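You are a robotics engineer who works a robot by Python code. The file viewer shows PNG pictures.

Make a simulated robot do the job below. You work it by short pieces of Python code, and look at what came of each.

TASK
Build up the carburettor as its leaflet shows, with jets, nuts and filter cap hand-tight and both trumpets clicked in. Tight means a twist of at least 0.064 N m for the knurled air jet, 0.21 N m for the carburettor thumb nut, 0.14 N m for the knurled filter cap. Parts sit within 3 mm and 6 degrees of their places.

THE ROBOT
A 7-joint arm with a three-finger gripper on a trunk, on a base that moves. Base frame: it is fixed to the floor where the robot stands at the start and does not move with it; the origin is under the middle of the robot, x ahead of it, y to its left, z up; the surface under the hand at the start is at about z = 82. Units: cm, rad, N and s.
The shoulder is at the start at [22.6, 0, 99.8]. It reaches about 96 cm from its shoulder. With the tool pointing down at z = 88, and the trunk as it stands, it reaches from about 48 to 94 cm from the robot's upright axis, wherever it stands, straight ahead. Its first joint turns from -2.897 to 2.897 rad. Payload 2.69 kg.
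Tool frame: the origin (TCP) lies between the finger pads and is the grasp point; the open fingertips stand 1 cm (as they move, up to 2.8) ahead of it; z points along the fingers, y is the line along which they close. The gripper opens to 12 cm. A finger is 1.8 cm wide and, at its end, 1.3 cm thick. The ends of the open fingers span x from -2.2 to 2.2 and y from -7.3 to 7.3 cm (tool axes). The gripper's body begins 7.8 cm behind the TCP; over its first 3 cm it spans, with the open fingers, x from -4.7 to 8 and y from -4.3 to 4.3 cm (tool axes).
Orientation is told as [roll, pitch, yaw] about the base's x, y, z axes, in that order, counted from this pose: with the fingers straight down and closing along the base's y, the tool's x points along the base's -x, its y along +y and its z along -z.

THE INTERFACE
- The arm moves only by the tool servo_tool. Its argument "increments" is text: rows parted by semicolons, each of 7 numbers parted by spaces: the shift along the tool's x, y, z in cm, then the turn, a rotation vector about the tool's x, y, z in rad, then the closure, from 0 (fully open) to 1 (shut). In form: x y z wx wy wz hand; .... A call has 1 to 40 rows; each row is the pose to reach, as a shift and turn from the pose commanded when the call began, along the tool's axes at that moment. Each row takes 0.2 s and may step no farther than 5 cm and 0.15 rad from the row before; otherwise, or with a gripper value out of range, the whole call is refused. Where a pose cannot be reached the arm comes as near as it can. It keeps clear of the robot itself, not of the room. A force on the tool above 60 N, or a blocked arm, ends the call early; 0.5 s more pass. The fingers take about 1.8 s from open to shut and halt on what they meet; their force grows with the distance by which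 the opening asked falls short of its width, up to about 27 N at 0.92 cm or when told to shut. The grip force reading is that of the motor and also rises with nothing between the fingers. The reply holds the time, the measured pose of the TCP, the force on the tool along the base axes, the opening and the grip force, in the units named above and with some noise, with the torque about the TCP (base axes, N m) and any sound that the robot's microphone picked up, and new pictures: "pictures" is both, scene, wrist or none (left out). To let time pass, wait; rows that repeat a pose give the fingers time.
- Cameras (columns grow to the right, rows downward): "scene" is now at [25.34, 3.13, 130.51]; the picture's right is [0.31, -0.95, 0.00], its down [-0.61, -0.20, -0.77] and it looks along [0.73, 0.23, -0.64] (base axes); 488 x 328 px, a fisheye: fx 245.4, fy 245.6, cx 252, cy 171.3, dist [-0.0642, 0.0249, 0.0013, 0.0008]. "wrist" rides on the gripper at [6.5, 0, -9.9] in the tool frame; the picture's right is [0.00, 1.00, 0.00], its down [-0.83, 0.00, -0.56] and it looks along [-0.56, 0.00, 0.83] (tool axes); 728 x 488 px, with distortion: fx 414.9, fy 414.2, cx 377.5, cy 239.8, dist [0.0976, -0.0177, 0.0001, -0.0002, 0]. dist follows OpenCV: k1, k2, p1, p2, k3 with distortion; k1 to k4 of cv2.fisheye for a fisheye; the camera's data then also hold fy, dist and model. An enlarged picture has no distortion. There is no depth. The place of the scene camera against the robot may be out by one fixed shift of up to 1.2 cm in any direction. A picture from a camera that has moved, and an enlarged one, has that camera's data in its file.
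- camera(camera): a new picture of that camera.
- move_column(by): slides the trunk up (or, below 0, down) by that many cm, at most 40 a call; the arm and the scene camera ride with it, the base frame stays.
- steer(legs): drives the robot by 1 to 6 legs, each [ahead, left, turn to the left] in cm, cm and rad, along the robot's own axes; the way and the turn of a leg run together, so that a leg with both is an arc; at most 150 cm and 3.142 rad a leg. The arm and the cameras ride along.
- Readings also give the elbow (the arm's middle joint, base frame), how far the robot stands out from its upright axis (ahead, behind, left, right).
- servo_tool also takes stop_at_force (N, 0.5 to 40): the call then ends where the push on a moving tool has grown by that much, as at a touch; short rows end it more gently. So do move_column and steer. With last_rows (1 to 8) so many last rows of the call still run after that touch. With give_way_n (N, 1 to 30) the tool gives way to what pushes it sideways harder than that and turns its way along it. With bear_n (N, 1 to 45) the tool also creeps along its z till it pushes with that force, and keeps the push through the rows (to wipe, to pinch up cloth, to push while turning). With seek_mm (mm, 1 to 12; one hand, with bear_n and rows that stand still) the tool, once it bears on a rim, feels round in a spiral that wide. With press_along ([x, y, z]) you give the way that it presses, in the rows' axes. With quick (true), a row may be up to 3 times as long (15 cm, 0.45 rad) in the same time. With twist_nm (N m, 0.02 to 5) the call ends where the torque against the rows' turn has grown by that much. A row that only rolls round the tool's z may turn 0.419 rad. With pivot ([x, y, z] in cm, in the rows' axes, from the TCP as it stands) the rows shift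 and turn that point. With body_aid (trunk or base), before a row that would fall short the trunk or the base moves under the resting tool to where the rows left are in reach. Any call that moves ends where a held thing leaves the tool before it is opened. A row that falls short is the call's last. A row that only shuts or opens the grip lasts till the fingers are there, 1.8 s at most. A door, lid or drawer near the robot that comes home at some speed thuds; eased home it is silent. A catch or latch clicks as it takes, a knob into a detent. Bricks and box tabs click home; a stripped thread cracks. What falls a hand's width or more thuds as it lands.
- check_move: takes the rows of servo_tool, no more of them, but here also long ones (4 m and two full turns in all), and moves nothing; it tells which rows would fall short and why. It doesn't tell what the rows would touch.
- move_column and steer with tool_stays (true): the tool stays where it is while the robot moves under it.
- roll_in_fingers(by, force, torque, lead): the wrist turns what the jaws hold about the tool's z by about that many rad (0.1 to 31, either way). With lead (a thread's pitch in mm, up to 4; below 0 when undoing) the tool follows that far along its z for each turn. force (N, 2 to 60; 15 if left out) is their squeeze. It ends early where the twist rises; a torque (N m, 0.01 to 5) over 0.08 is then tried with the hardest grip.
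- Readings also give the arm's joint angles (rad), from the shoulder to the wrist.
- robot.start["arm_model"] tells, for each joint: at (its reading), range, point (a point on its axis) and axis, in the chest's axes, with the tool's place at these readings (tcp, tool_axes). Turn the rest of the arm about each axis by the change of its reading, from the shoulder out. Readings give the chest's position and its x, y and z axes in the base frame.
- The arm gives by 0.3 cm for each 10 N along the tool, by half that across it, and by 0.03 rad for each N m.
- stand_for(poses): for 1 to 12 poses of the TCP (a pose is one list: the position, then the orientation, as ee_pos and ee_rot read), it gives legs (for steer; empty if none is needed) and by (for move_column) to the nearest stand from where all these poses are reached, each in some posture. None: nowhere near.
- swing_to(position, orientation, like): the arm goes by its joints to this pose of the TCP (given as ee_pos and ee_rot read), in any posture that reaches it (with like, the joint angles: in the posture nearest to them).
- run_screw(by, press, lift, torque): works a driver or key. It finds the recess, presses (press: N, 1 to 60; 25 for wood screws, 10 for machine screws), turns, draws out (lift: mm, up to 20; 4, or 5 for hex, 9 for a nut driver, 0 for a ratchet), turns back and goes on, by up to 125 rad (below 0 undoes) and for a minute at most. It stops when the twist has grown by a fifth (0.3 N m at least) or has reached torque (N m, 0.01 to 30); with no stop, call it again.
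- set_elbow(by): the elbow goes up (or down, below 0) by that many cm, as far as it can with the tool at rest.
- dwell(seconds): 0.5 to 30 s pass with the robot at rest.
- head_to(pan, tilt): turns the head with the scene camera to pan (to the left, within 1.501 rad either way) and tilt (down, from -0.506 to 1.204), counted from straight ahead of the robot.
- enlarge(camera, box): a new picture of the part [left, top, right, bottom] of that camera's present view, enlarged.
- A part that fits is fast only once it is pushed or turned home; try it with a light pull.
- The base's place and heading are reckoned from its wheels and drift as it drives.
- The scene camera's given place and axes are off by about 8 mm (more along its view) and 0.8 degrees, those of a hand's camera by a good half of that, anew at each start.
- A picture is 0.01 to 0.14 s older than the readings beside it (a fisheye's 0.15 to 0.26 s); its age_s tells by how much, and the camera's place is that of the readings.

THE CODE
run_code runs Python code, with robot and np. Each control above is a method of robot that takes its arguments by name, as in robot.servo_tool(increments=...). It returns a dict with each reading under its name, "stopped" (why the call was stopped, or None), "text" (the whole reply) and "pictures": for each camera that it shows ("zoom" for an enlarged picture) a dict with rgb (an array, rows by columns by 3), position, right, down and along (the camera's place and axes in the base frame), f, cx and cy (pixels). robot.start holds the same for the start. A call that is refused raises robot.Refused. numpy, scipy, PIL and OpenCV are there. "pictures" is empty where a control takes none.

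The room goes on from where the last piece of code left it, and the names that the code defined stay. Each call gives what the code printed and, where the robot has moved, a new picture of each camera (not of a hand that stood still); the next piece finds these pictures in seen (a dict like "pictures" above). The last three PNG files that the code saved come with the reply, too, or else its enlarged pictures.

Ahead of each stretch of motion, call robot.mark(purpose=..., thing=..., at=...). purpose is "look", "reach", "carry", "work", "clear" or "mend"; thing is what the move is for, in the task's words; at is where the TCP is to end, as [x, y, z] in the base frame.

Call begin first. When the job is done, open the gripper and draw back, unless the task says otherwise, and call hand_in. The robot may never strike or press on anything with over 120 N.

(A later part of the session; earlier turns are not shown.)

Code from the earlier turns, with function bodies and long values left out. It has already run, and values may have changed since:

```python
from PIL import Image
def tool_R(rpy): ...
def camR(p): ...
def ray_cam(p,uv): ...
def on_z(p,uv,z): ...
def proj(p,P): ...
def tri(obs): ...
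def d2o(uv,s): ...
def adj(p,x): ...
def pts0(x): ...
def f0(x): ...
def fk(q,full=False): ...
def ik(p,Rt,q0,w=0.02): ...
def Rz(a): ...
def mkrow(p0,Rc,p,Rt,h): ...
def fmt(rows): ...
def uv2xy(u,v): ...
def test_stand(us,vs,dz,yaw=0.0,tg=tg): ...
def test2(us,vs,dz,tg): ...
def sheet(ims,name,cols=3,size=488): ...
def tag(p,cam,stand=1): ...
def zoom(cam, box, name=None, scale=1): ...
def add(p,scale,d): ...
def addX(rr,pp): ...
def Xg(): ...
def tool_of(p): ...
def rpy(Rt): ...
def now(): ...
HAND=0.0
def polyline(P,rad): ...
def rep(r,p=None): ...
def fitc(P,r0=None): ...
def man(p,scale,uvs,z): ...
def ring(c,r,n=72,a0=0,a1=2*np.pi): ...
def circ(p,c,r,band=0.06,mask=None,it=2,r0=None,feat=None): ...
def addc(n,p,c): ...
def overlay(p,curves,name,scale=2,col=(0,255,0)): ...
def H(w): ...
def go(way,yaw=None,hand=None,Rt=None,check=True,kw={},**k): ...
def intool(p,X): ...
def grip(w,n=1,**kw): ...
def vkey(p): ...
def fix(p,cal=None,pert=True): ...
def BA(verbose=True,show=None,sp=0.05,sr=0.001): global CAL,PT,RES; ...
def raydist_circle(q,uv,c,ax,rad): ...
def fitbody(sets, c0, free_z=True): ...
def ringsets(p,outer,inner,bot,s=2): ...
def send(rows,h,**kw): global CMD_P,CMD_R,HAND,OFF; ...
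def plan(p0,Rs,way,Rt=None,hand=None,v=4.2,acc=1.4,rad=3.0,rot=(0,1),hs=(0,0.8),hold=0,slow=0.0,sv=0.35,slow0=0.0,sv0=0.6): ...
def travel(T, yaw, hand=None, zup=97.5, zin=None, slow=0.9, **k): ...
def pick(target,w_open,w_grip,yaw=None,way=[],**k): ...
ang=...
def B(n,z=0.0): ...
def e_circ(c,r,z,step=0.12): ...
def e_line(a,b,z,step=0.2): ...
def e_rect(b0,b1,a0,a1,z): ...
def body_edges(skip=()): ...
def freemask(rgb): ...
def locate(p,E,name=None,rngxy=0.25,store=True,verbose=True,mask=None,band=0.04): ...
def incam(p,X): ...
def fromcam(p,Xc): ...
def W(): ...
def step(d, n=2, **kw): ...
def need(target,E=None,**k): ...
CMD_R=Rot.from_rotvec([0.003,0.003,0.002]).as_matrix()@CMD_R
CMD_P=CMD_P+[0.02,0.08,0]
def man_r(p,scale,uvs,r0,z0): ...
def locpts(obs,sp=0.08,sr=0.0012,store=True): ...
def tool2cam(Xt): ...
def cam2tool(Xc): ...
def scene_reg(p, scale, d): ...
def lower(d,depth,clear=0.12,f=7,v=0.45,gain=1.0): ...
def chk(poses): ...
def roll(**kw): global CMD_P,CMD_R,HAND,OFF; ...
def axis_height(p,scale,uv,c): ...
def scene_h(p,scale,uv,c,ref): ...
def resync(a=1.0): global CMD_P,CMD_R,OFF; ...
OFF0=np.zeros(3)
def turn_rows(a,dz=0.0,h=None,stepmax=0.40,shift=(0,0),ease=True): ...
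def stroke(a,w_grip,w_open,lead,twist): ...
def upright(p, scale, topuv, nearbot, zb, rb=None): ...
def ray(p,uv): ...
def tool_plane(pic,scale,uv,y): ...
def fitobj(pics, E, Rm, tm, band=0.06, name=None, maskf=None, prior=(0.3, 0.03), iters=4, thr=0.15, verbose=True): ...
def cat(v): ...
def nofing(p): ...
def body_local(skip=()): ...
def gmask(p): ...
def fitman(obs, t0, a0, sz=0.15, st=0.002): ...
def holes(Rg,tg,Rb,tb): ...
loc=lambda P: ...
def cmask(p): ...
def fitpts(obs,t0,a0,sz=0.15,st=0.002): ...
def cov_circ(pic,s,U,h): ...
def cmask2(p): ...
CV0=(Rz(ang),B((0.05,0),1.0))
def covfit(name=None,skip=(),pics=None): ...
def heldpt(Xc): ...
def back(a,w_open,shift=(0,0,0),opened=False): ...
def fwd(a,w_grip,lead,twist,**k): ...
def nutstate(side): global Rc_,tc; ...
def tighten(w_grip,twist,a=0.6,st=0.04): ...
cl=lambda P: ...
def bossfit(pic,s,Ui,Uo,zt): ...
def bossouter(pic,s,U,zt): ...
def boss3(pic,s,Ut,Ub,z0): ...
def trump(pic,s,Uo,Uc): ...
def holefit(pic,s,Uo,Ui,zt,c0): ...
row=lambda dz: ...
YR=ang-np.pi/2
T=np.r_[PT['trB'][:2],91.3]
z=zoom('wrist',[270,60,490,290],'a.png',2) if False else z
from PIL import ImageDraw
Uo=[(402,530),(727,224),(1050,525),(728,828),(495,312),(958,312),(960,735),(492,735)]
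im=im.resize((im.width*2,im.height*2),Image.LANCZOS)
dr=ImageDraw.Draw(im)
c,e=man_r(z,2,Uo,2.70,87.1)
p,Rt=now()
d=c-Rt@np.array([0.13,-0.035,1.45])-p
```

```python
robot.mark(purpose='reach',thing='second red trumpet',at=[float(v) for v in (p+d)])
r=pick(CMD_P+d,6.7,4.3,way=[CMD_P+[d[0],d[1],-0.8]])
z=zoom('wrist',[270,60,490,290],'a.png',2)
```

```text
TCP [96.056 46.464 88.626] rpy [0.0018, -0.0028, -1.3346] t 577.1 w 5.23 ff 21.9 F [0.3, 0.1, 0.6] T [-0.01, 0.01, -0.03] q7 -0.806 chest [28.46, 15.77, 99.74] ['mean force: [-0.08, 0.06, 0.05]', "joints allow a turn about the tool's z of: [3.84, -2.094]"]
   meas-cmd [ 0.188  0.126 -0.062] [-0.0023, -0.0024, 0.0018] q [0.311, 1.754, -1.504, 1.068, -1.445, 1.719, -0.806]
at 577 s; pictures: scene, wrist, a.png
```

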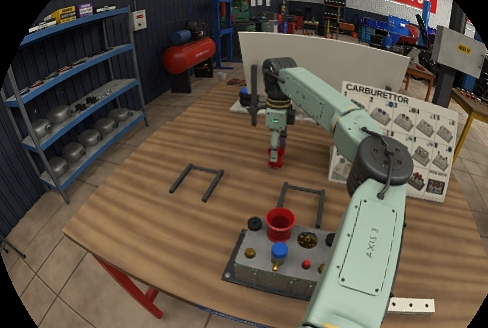

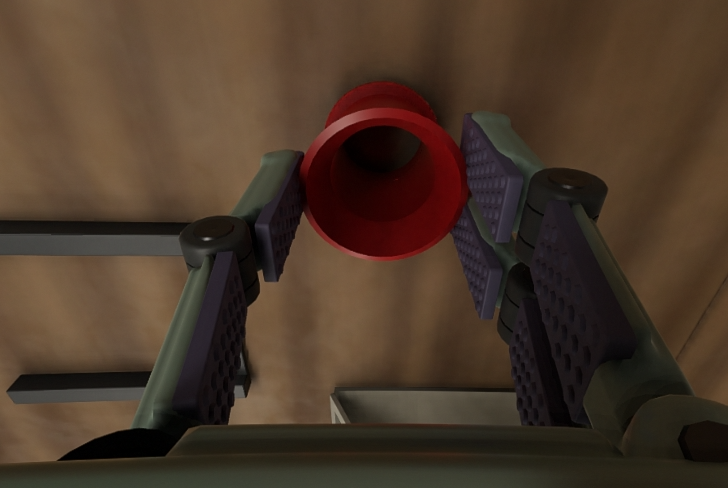

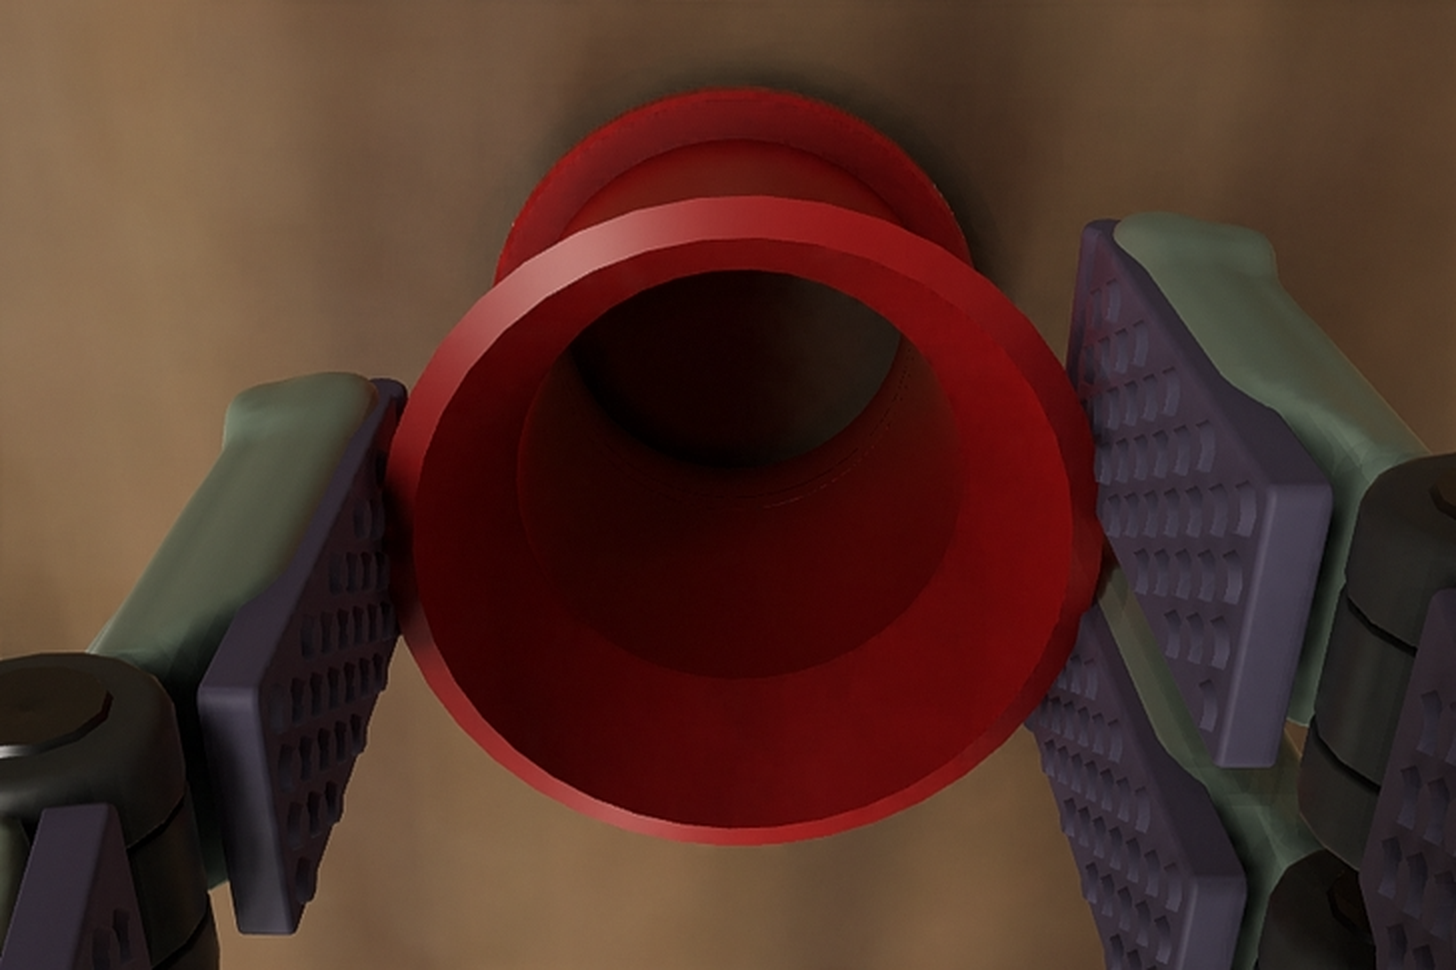

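```python
Uo=[(745,195),(745,846),(495,287),(972,267),(1029,722),(500,757),(600,820),(900,815),(620,215),(860,212)]
Uc=[(737,87),(497,268),(530,190),(600,124),(870,121),(940,190),(968,252)]
im=Image.fromarray(z['rgb']); im=im.resize((im.width*2,im.height*2),Image.LANCZOS); dr=ImageDraw.Draw(im)
for u in Uo+Uc: dr.ellipse([u[0]-4,u[1]-4,u[0]+4,u[1]+4],outline=(0,255,0))
im.save('a.png')
TR,TCo,TB=trump(z,2,Uo,Uc); print(TB)
print(man_r(z,2,Uo,2.70,87.1))
T=CV0[0]@[2.85,-2.9,0]+CV0[1]+[0,0,0.65]-tool_R([0,0,YR])@TB
print(T, CV0[0]@[2.85,2.9,0]+CV0[1], CV0[0]@[2.85,-2.9,0]+CV0[1], OFF0, CMD_P)
```

```text
rim [0.127 0.038 1.504] collar [0.2   0.004 5.974] [-0.03  0.    0.01 -0.    0.01  0.01  0.  ]
[ 0.213 -0.002  6.774]
(array([96.067, 46.593, 87.121]), np.float64(0.011287871321059795))
[69.152 26.41  97.341] [67.754 32.258 89.917] [69.101 26.617 89.917] [0. 0. 0.] [95.869 46.338 88.688]
at 577 s; pictures: a.png
```

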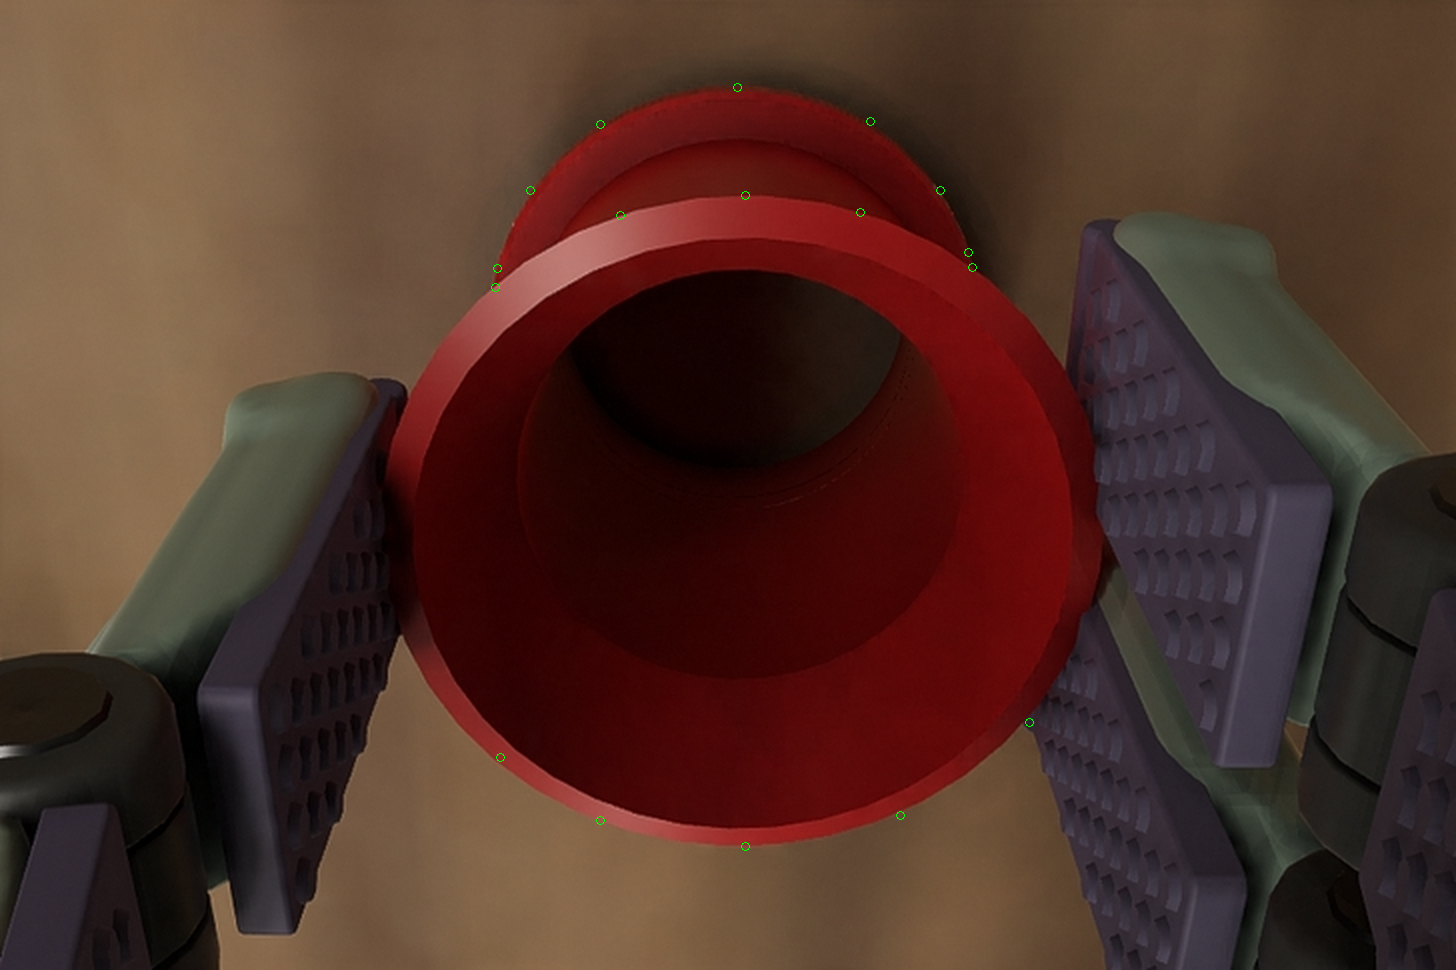

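```python
HC=tool2cam(TB)
robot.mark(purpose='carry',thing='second red trumpet',at=[float(v) for v in T])
r=travel(T,YR,zup=97.5,zin=103.2,slow0=0.8,rad=2.2,v=3.6,slow=1.2)
Rc_,tc=covfit('a.png',skip=('sL','sR','boss','boreL2','boreR2','boreL','boreR'))
print(tc,CV0[1])
d=Rc_@[2.85,-2.9,0]+tc-heldpt(HC); print(d)
z=zoom('wrist',[270,30,490,260],'b.png',2)
```

```text
TCP [69.321 26.451 97.338] rpy [0.0011, -0.0062, -1.3339] t 581.3 w 5.23 ff 21.3 F [0.9, 0.0, 0.4] T [0.01, 0.01, 0.01] q7 -0.38 chest [28.46, 15.77, 99.73] ["joints allow a turn about the tool's z of: [0.873, -2.618]"]
   meas-cmd [ 0.169  0.042 -0.004] [-0.0057, -0.0025, 0.0026] q [1.15, 1.852, -1.054, 2.215, -1.03, 1.791, -0.38]
fit t [65.606 28.726 89.835] rpy [0.0055, -0.0058, 0.23] {'pump': (25, 0.011), 'front': (34, 0.003), 'rear': (8, 0.005), 'right': (4, 0.003)}
[65.606 28.726 89.835] [65.656 28.775 89.917]
[-0.245 -0.067 -0.727]
at 581 s; pictures: scene, wrist, a.png, b.png
```

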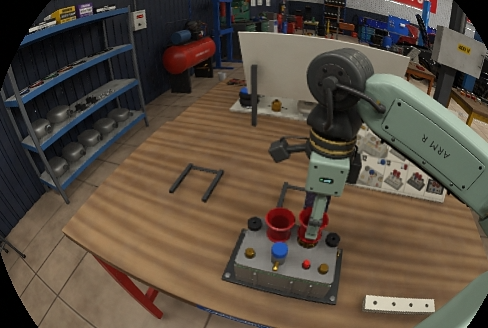

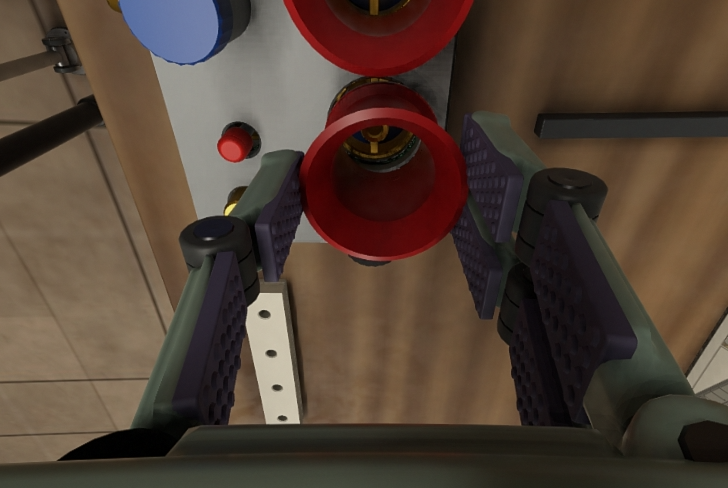

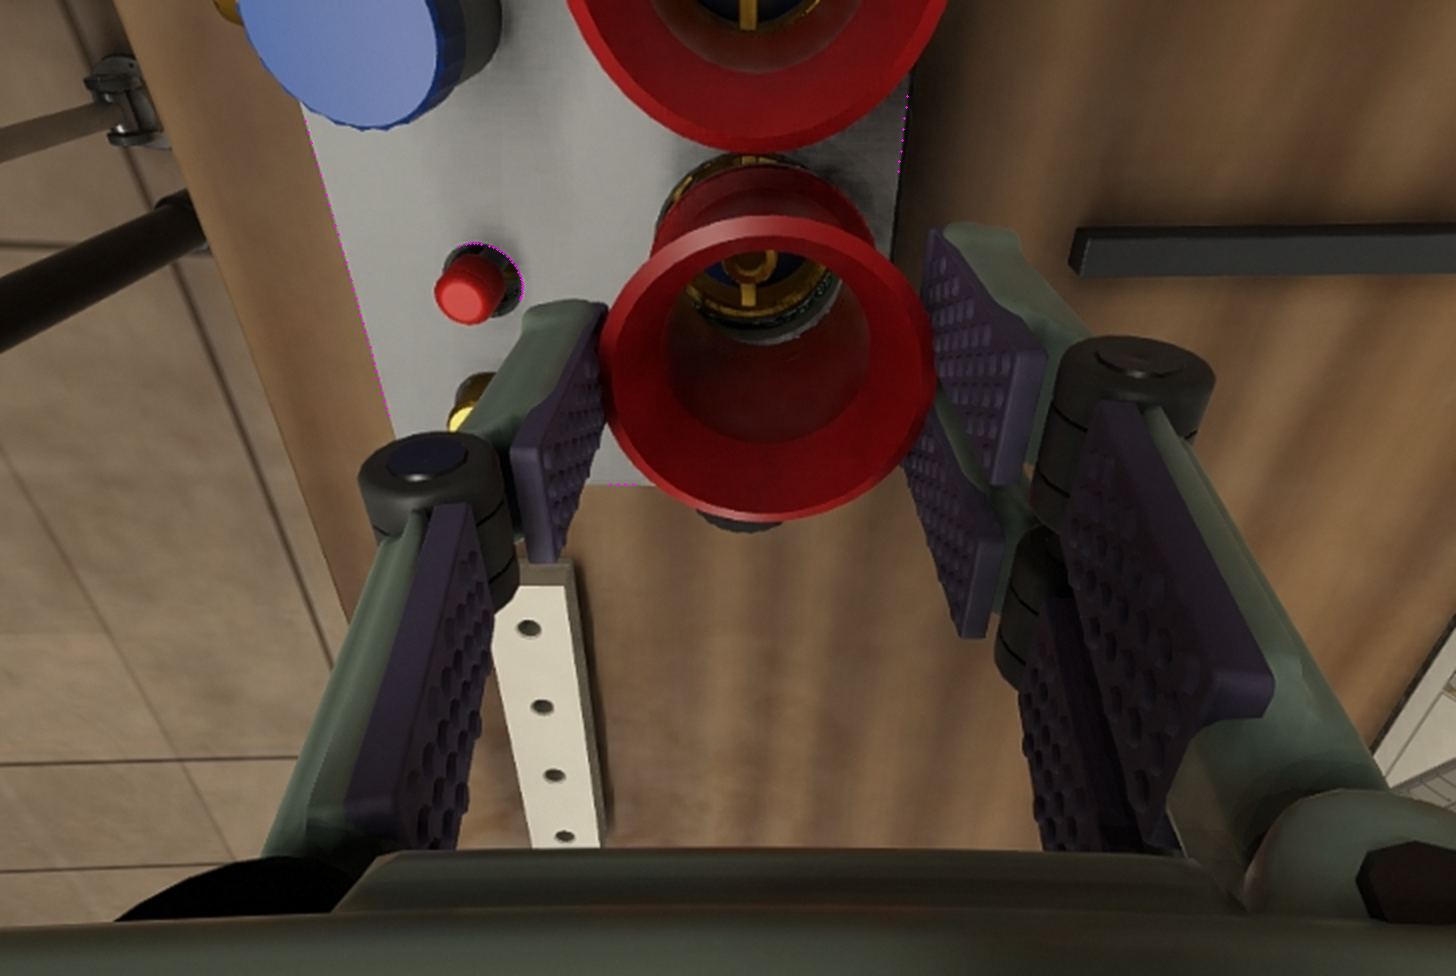

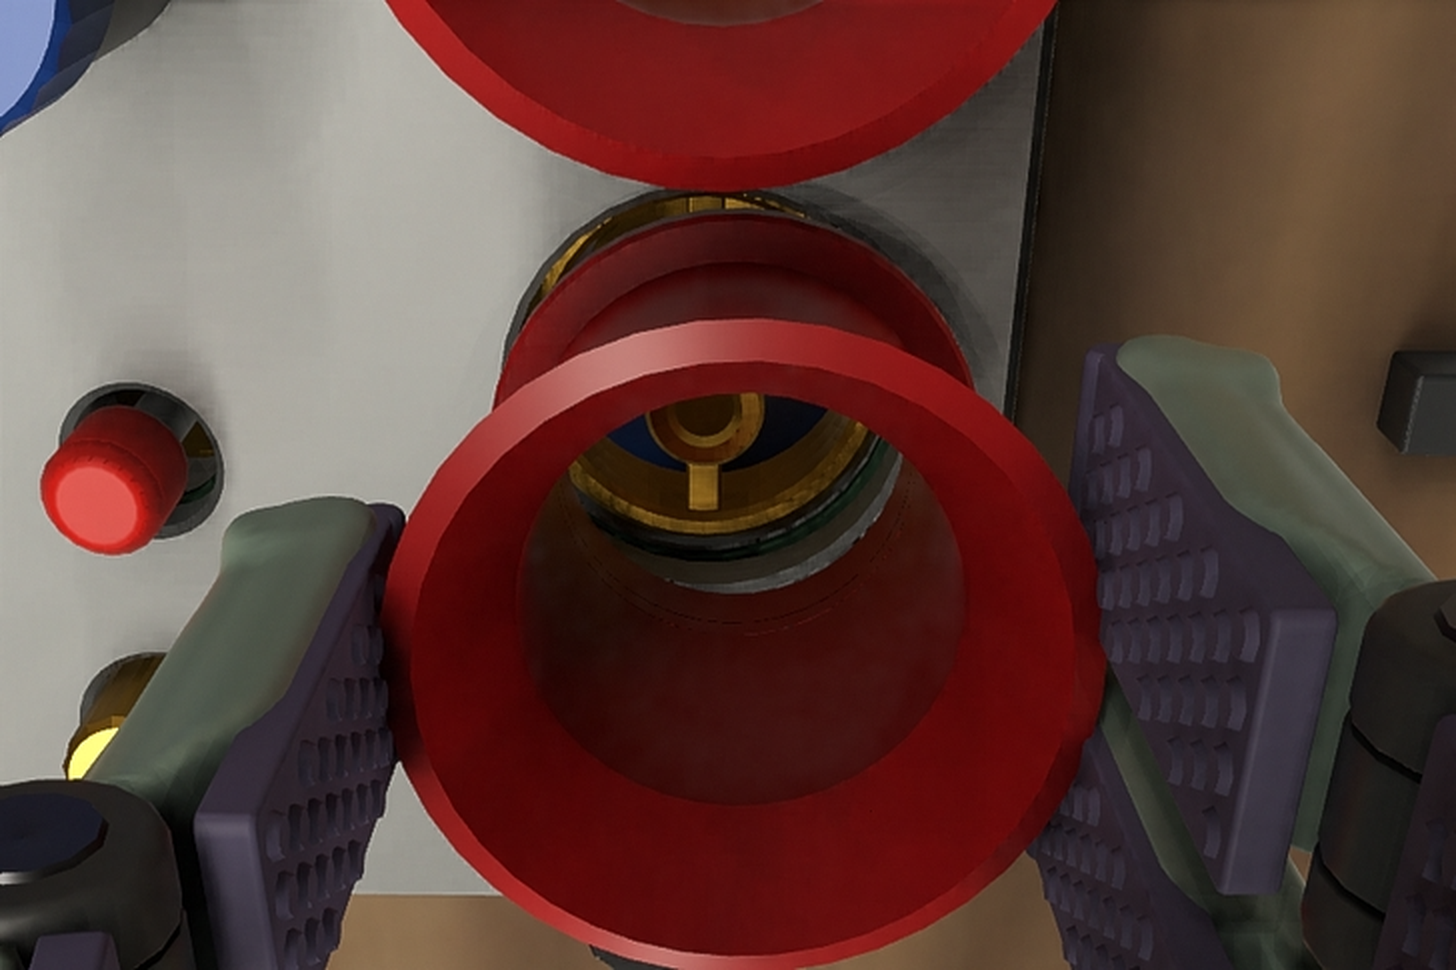

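```python
Uo2=[(745,319),(494,411),(975,391),(1030,850),(383,630),(410,770),(560,931)]
Uc2=[(735,213),(497,388),(530,315),(600,250),(870,247),(940,315),(968,378)]
TR2,TCo2,TB2=trump(z,2,Uo2,Uc2); print(TB2,TB)
Uh=[(504,352),(521,294),(560,241),(620,205),(670,192),(810,207)]
hp=holefit(z,2,Uh,[(530,300),(585,230)],tc[2],B('boreR'))
print(hp, Rc_@[2.85,-2.9,0]+tc, heldpt(HC), heldpt(tool2cam(TB2)))
z2=zoom('wrist',[320,60,440,180],'c.png',2)
im=Image.fromarray(z['rgb']); im=im.resize((im.width*2,im.height*2),Image.LANCZOS); dr=ImageDraw.Draw(im)
for u in Uo2+Uc2+Uh: dr.ellipse([u[0]-4,u[1]-4,u[0]+4,u[1]+4],outline=(0,255,0))
im.save('b.png')
```

```text
rim [0.127 0.035 1.495] collar [0.173 0.    5.965] [-0.02  0.    0.01 -0.    0.01  0.01 -0.01]
[ 0.181 -0.006  6.765] [ 0.213 -0.002  6.774]
hole [69.039 26.601] [-0.02  0.01  0.02 -0.02 -0.04  0.02  0.    0.03]
[69.039 26.601 89.835] [69.042 26.552 89.836] [69.287 26.619 90.563] [69.29  26.587 90.572]
at 581 s; pictures: c.png, b.png
```

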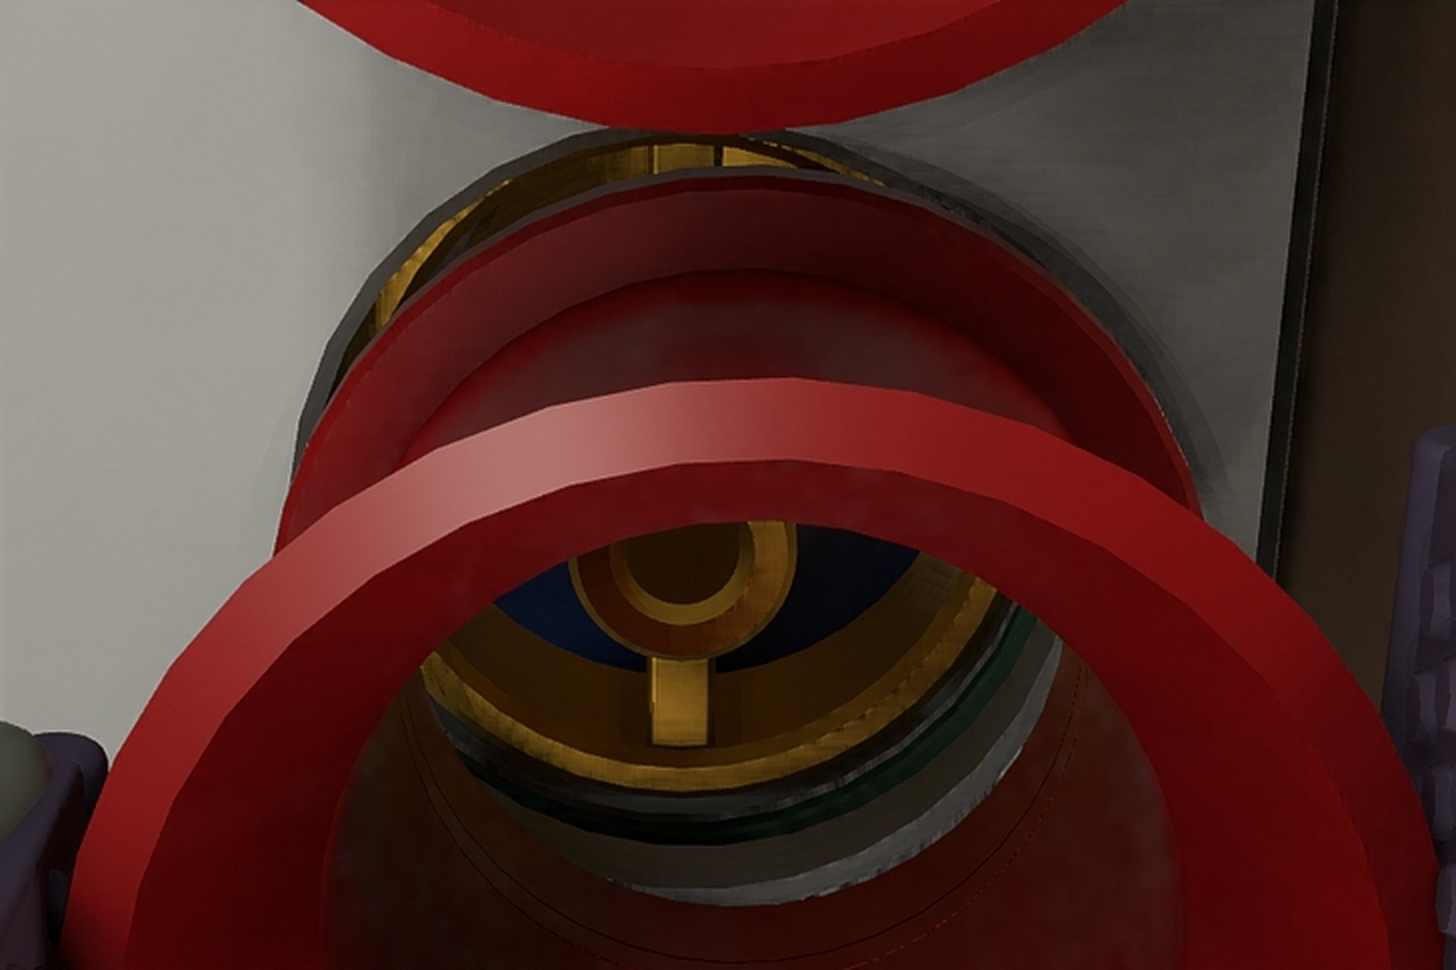

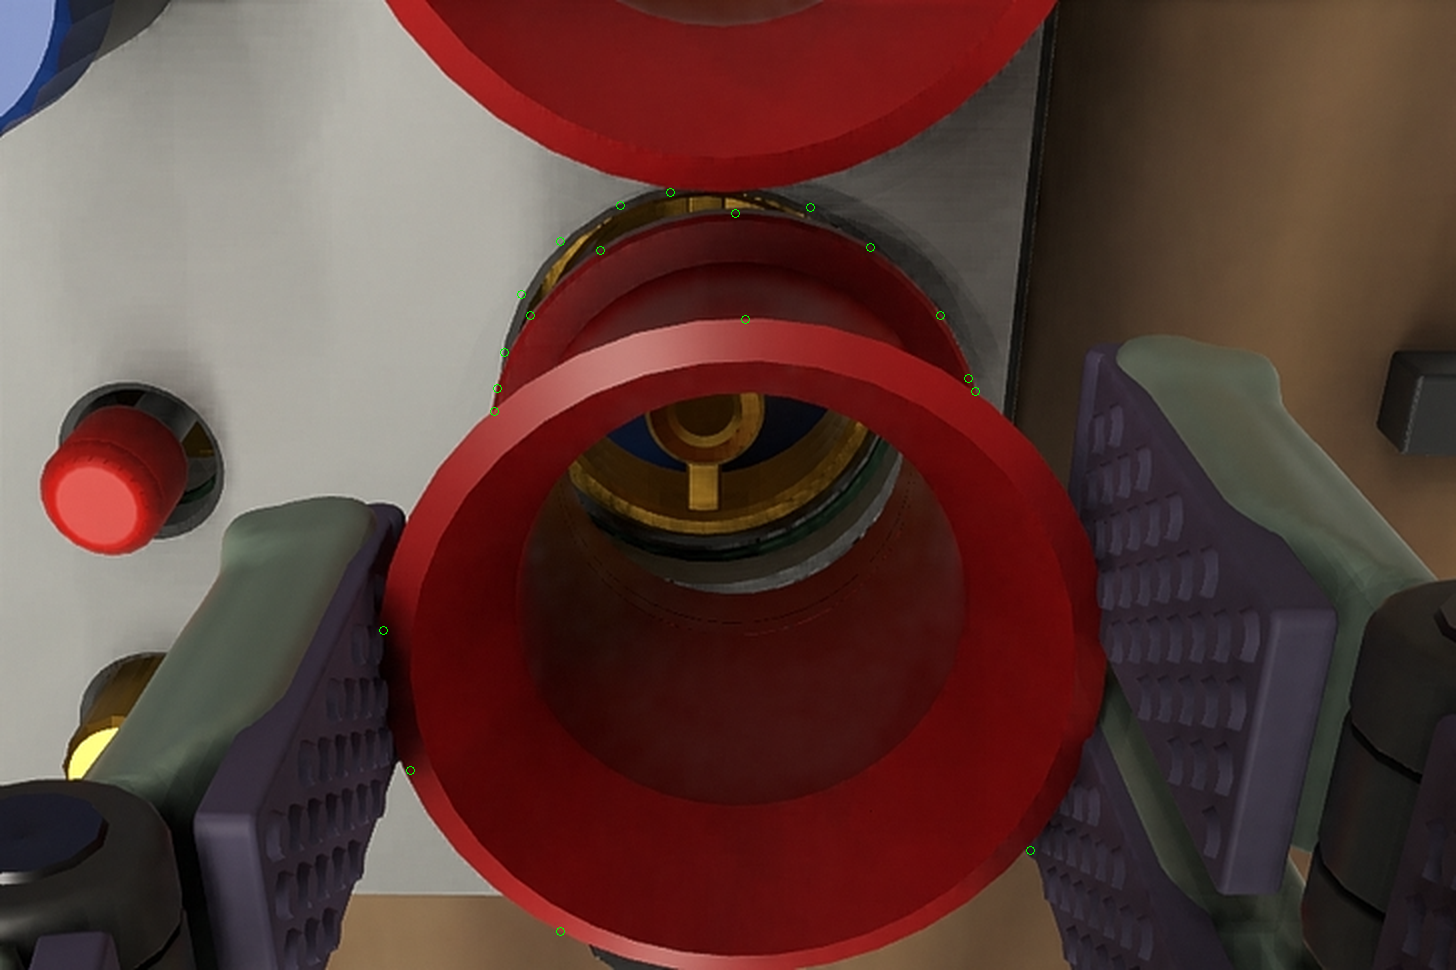

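```python
HC=tool2cam((TB+TB2)/2)
d=(hp+Rc_@[2.85,-2.9,0]+tc)/2-heldpt(HC); print(d)
robot.mark(purpose='carry',thing='second red trumpet',at=[float(v) for v in now()[0]+d-[0,0,0.75]])
r=lower(d,0.9,f=6,v=0.35,gain=0.9)
print(r['text'])
Rc_,tc=covfit('a.png',skip=('sL','sR','boss','boreL2','boreR2','boreL','boreR'))
print(Rc_@[2.85,-2.9,0]+tc-heldpt(HC))
z=zoom('wrist',[270,30,490,260],'b.png',2)
```

```text
[-0.248 -0.026 -0.732]
TCP [69.01  26.423 96.03 ] rpy [-0.0006, -0.0035, -1.3337] t 583.1 w 5.23 ff 21.6 F [-3.7, 1.0, -1.6] T [0.09, -0.02, -0.04] STOPPED: stopped in row 6: the force on the tool changed by as much as was asked; the commanded pose now lies on the row's line, as far along as the tool got q7 -0.372 chest [28.45, 15.78, 99.73] ["joints allow a turn about the tool's z of: [1.047, -2.618]", 'heard: snap', "stopped in row 6: the force on the tool changed by as much as was asked; the commanded pose now lies on the row's line, as far along as the tool got"]
   meas-cmd [ 0.081  0.037 -0.006] [-0.0036, -0.0002, 0.0028] q [1.155, 1.834, -1.077, 2.244, -1.051, 1.772, -0.372]
time_s: 583.1
ee_pos: [68.96, 26.7, 95.9]
ee_rot: [0.002, -0.004, -1.335]
contact_force: [-3.7, 1.0, -1.6]
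ft_torque: [0.09, -0.02, -0.04]
gripper_width: 5.23
finger_force: 21.6
joint angles: [1.155, 1.834, -1.077, 2.244, -1.051, 1.772, -0.372]
elbow: [61.5, -7.63, 110.47]
joints allow a turn about the tool's z of: [1.047, -2.618]
trunk travel left (down, up): [-57.5, 3.8]
robot x, y, heading: [15.98, 13.04, 0.227]
stands out: [59.2, 30.6, 30.6, 36.4]
chest position: [28.45, 15.78, 99.73]
chest axes: [[0.9741, 0.226, 0.0001], [-0.226, 0.9741, -0.0002], [-0.0001, 0.0001, 1.0]]
head pan, tilt: [0.311, 0.695]
heard: snap
stopped in row 6: the force on the tool changed by as much as was asked; the commanded pose now lies on the row's line, as far along as the tool got
fit t [65.532 28.686 89.905] rpy [0.0031, -0.0009, 0.2324] {'pump': (19, 0.015), 'front': (30, 0.002), 'rear': (6, 0.002), 'right': (17, 0.002)}
[ 0.012 -0.069  0.638]
at 583 s; pictures: scene, wrist, a.png, b.png
```

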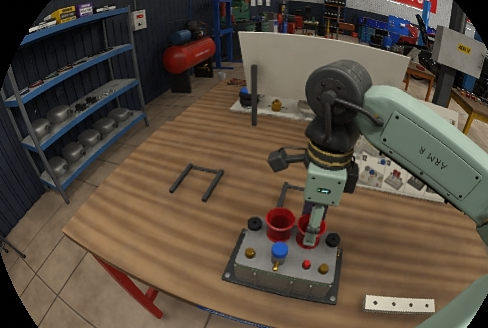

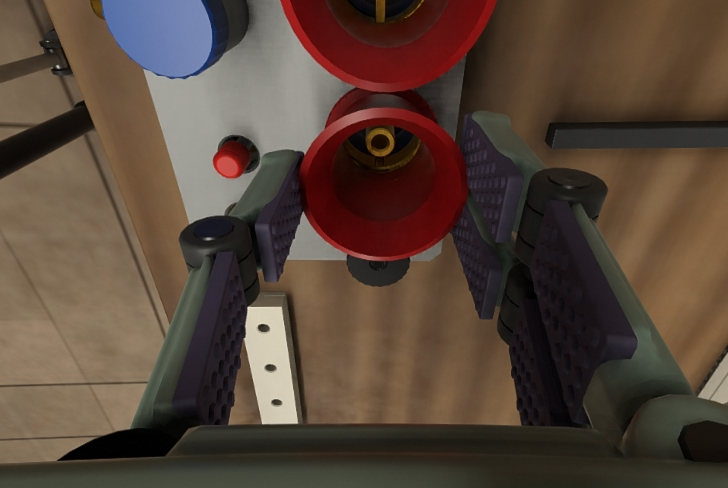

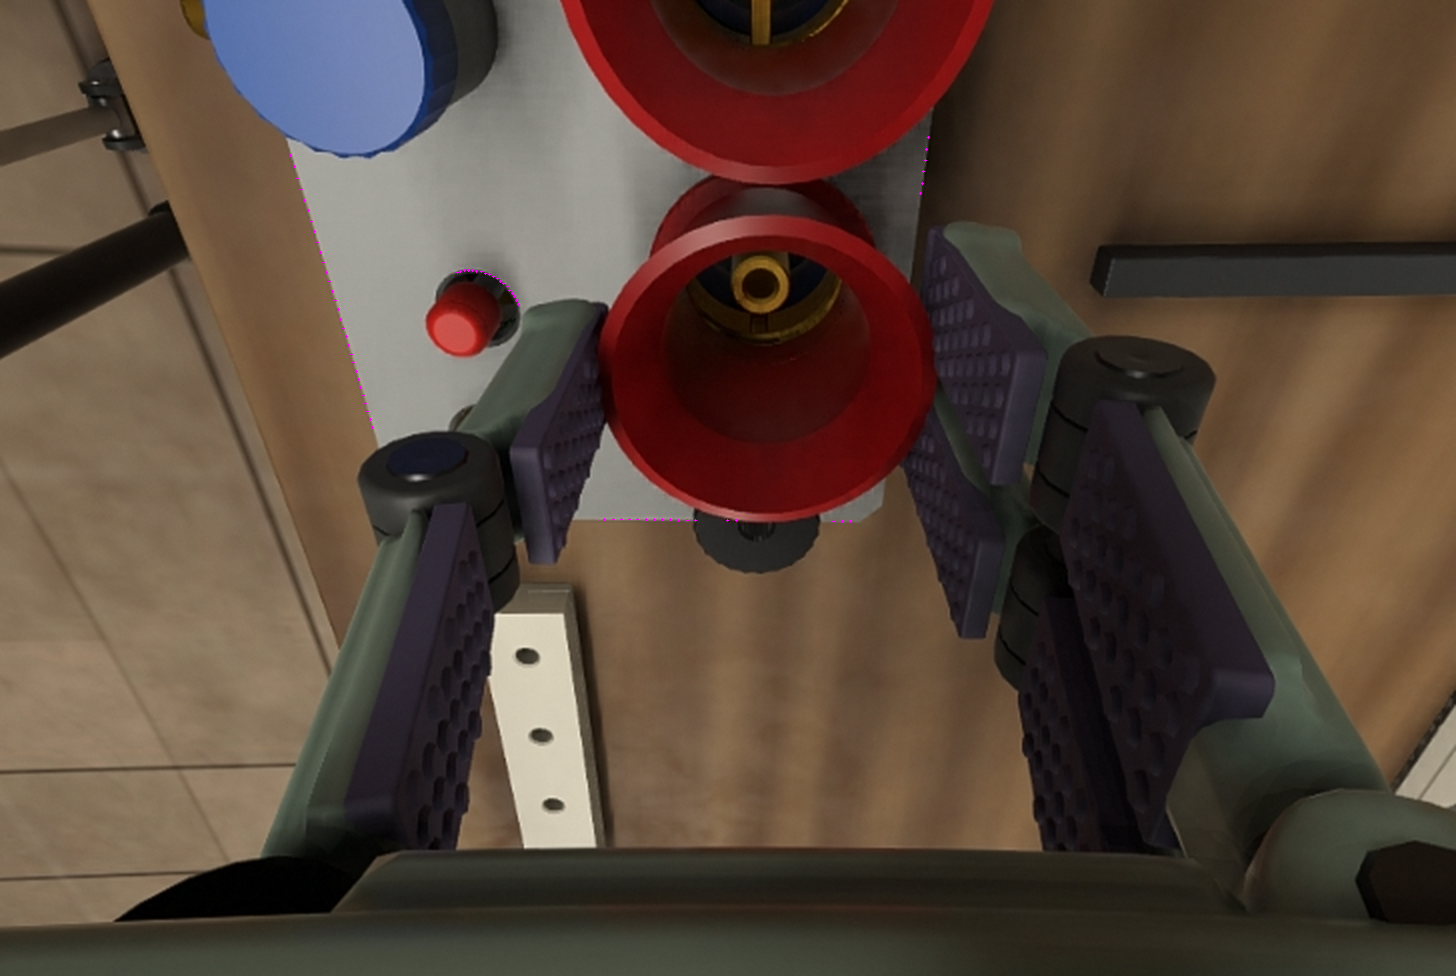

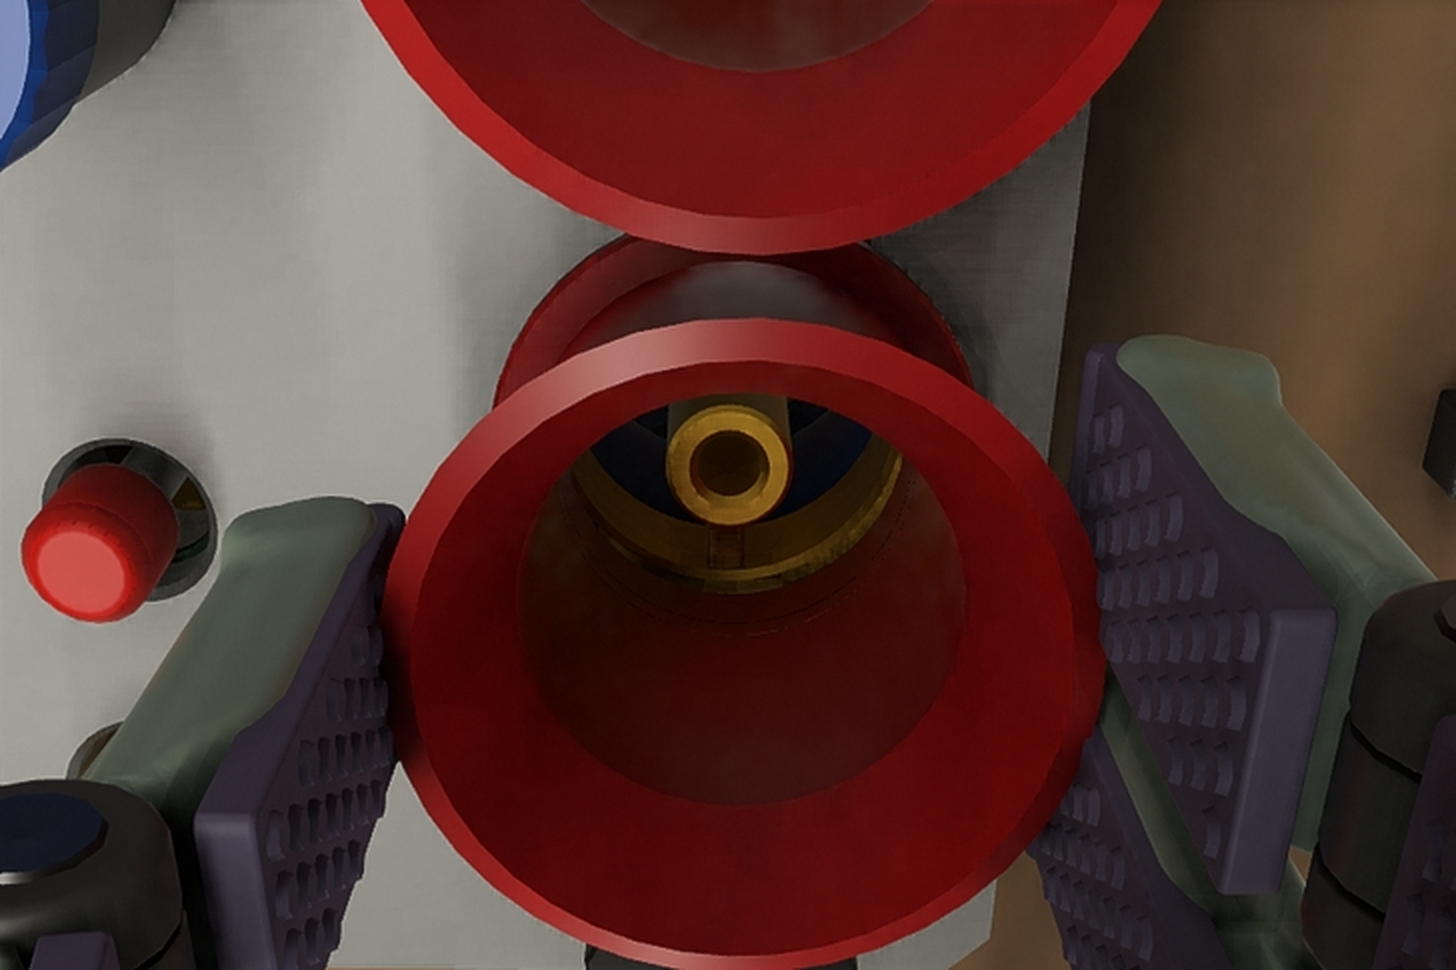

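```python
robot.mark(purpose='work',thing='second red trumpet',at=[float(v) for v in now()[0]-[0,0,0.1]])
l=CMD_R.T@np.array([-0.05,0.012,0])
rw=lambda dz,k=1:np.r_[l[0]*k,l[1]*k,dz,0,0,0,HAND]
r=send([rw(0.15),rw(0.3),rw(0.3),rw(0.3)],HAND)
Rc_,tc=covfit(None,skip=('sL','sR','boss','boreL2','boreR2','boreL','boreR'))
print(Rc_@[2.85,-2.9,0]+tc-heldpt(HC))
```

```text
TCP [68.998 26.424 96.03 ] rpy [0.0003, -0.0035, -1.3339] t 584.0 w 5.23 ff 21.8 F [0.4, -0.5, 6.2] T [-0.02, 0.02, -0.02] q7 -0.37 chest [28.45, 15.77, 99.74] ['mean force: [0.19, 0.11, 6.35]', "joints allow a turn about the tool's z of: [1.047, -2.618]"]
   meas-cmd [0.118 0.026 0.294] [-0.0034, -0.0011, 0.0026] q [1.154, 1.834, -1.077, 2.244, -1.052, 1.77, -0.37]
fit t [65.526 28.691 89.91 ] rpy [0.0034, -0.0013, 0.2321] {'pump': (20, 0.008), 'front': (30, 0.001), 'rear': (6, 0.002), 'right': (17, 0.002)}
[ 0.012 -0.068  0.643]
at 584 s; pictures: scene, wrist
```

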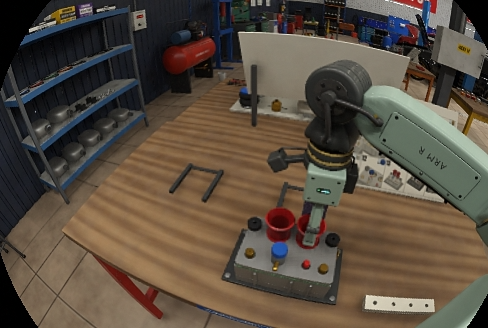

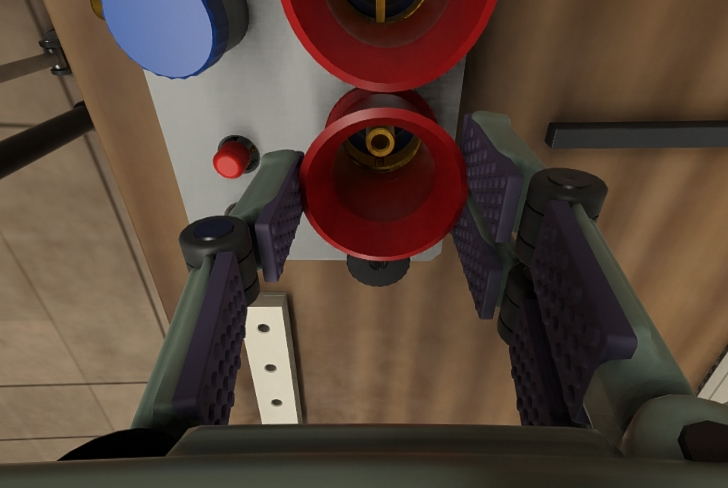

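```python
robot.mark(purpose='work',thing='second red trumpet',at=[float(v) for v in now()[0]+[0,0,0.05]])
r=send([rw(-0.22,0),rw(-0.42,0),rw(-0.42,0),rw(-0.42,0)],HAND)
Rc_,tc=covfit(None,skip=('sL','sR','boss','boreL2','boreR2','boreL','boreR'))
print(Rc_@[2.85,-2.9,0]+tc-heldpt(HC))
z=zoom('wrist',[250,0,510,270],'b.png',2)
```

```text
TCP [69.005 26.427 96.035] rpy [-0.0001, -0.0042, -1.3339] t 584.9 w 5.23 ff 21.6 F [-0.6, -0.2, -6.1] T [0.06, -0.02, 0.01] q7 -0.37 chest [28.49, 15.78, 99.72] ['mean force: [0.08, -0.18, -5.72]', "joints allow a turn about the tool's z of: [1.047, -2.618]"]
   meas-cmd [ 0.126  0.029 -0.122] [-0.0041, -0.0008, 0.0026] q [1.155, 1.834, -1.075, 2.244, -1.051, 1.772, -0.37]
fit t [65.53  28.689 89.911] rpy [0.0032, -0.0015, 0.2324] {'pump': (19, 0.015), 'front': (30, 0.002), 'rear': (6, 0.001), 'right': (16, 0.003)}
[ 0.01  -0.067  0.641]
at 585 s; pictures: scene, wrist, b.png
```

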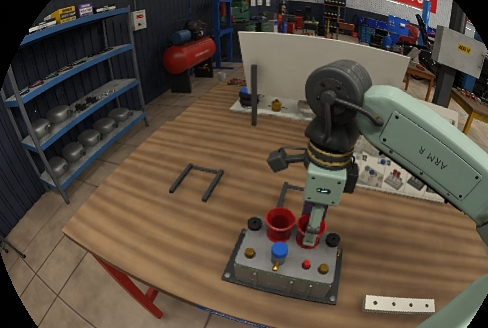

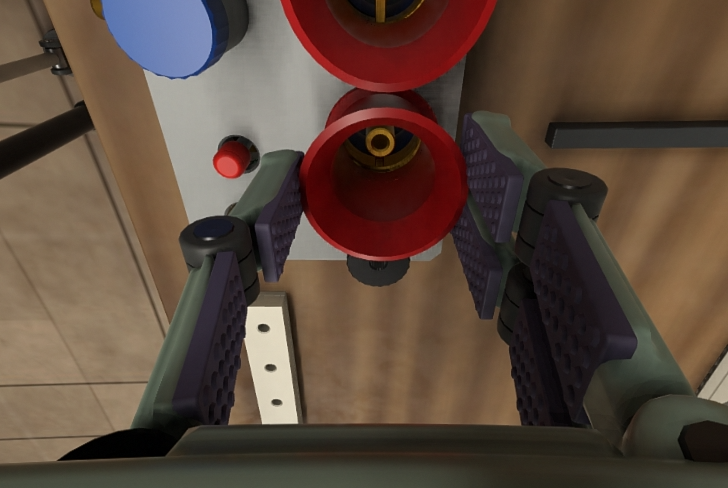

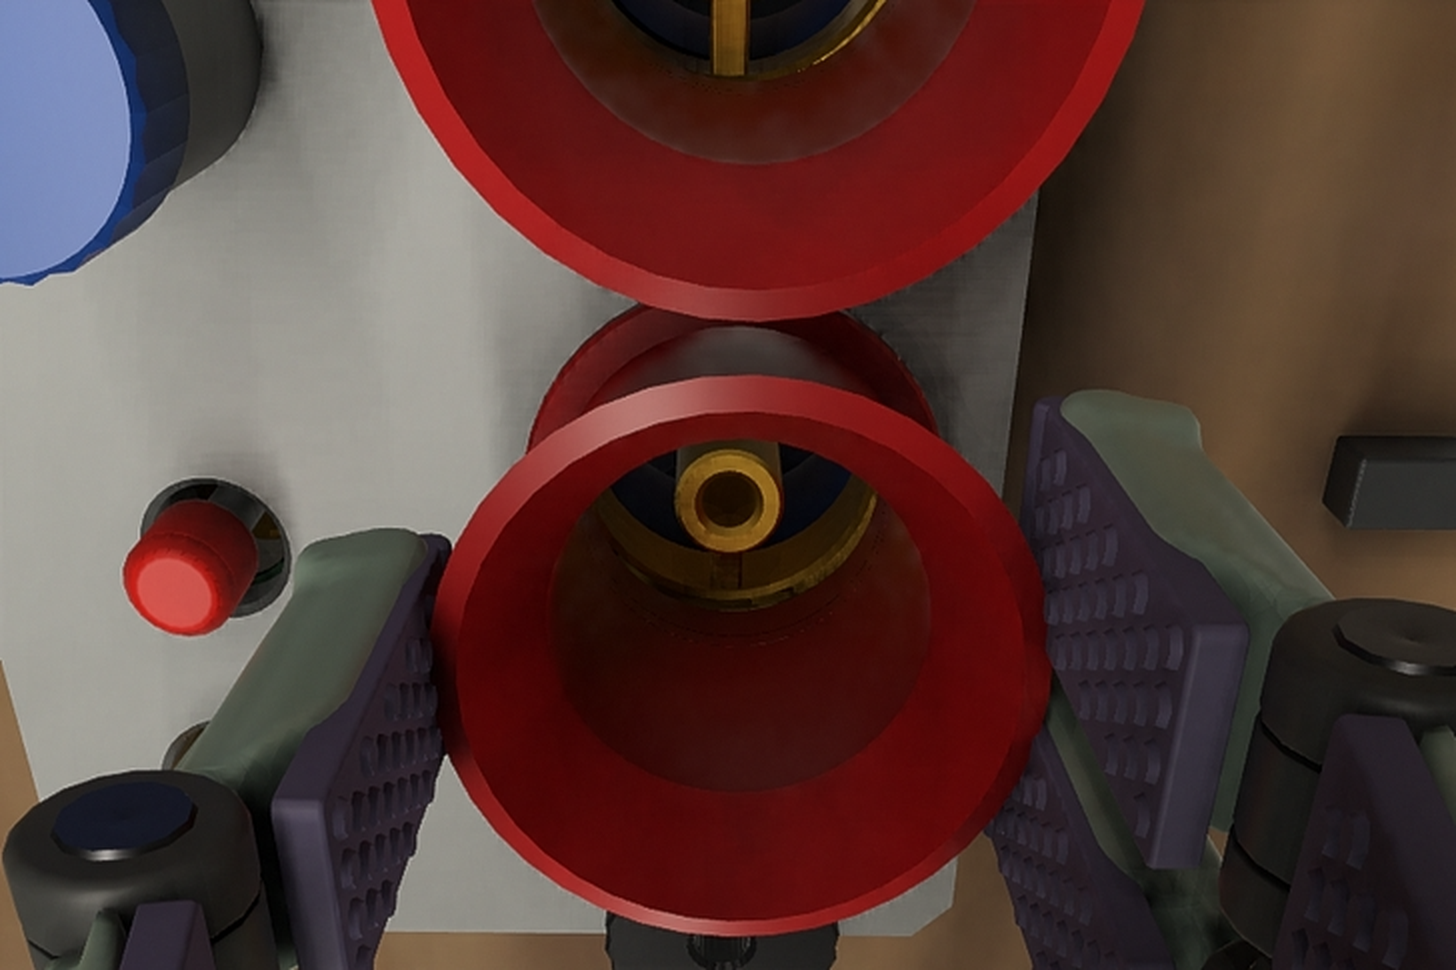

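```python
robot.mark(purpose='clear',thing='second red trumpet',at=[float(CMD_P[0]),float(CMD_P[1]),112.0])
h1=H(6.4); h2=H(8.0)
rows=[np.r_[0,0,0.17,0,0,0,HAND],np.r_[0,0,0.17,0,0,0,h1]]
zs=[-0.5,-1.8,-3.8,-6.4,-9.4,-12.2,-14.4,-15.6,-15.9]
for i,dz in enumerate(zs):
    f=max(0,(i-2)/(len(zs)-3))
    rows.append(np.r_[0,0,dz,0,0,0,h1+(h2-h1)*f])
print(robot.check_move(increments=fmt(rows))['text'])
r=send(rows,h2)
z=zoom('scene',[205,175,365,315],'a.png',2)
z2=zoom('wrist',[200,0,560,240],'b.png',2)
```

```text
every row is in reach
TCP [ 69.025  26.472 112.049] rpy [0.0037, -0.0002, -1.335] t 587.6 w 7.93 ff 0.0 F [0.0, -0.8, -0.2] T [0.0, -0.01, 0.0] q7 -0.431 chest [28.46, 15.78, 99.73] ["joints allow a turn about the tool's z of: [0.349, -2.443]"]
   meas-cmd [ 0.146  0.074 -0.008] [0.0006, -0.0036, 0.0014] q [1.098, 2.039, -0.838, 1.89, -0.827, 2.007, -0.431]
at 588 s; pictures: scene, wrist, a.png, b.png
```

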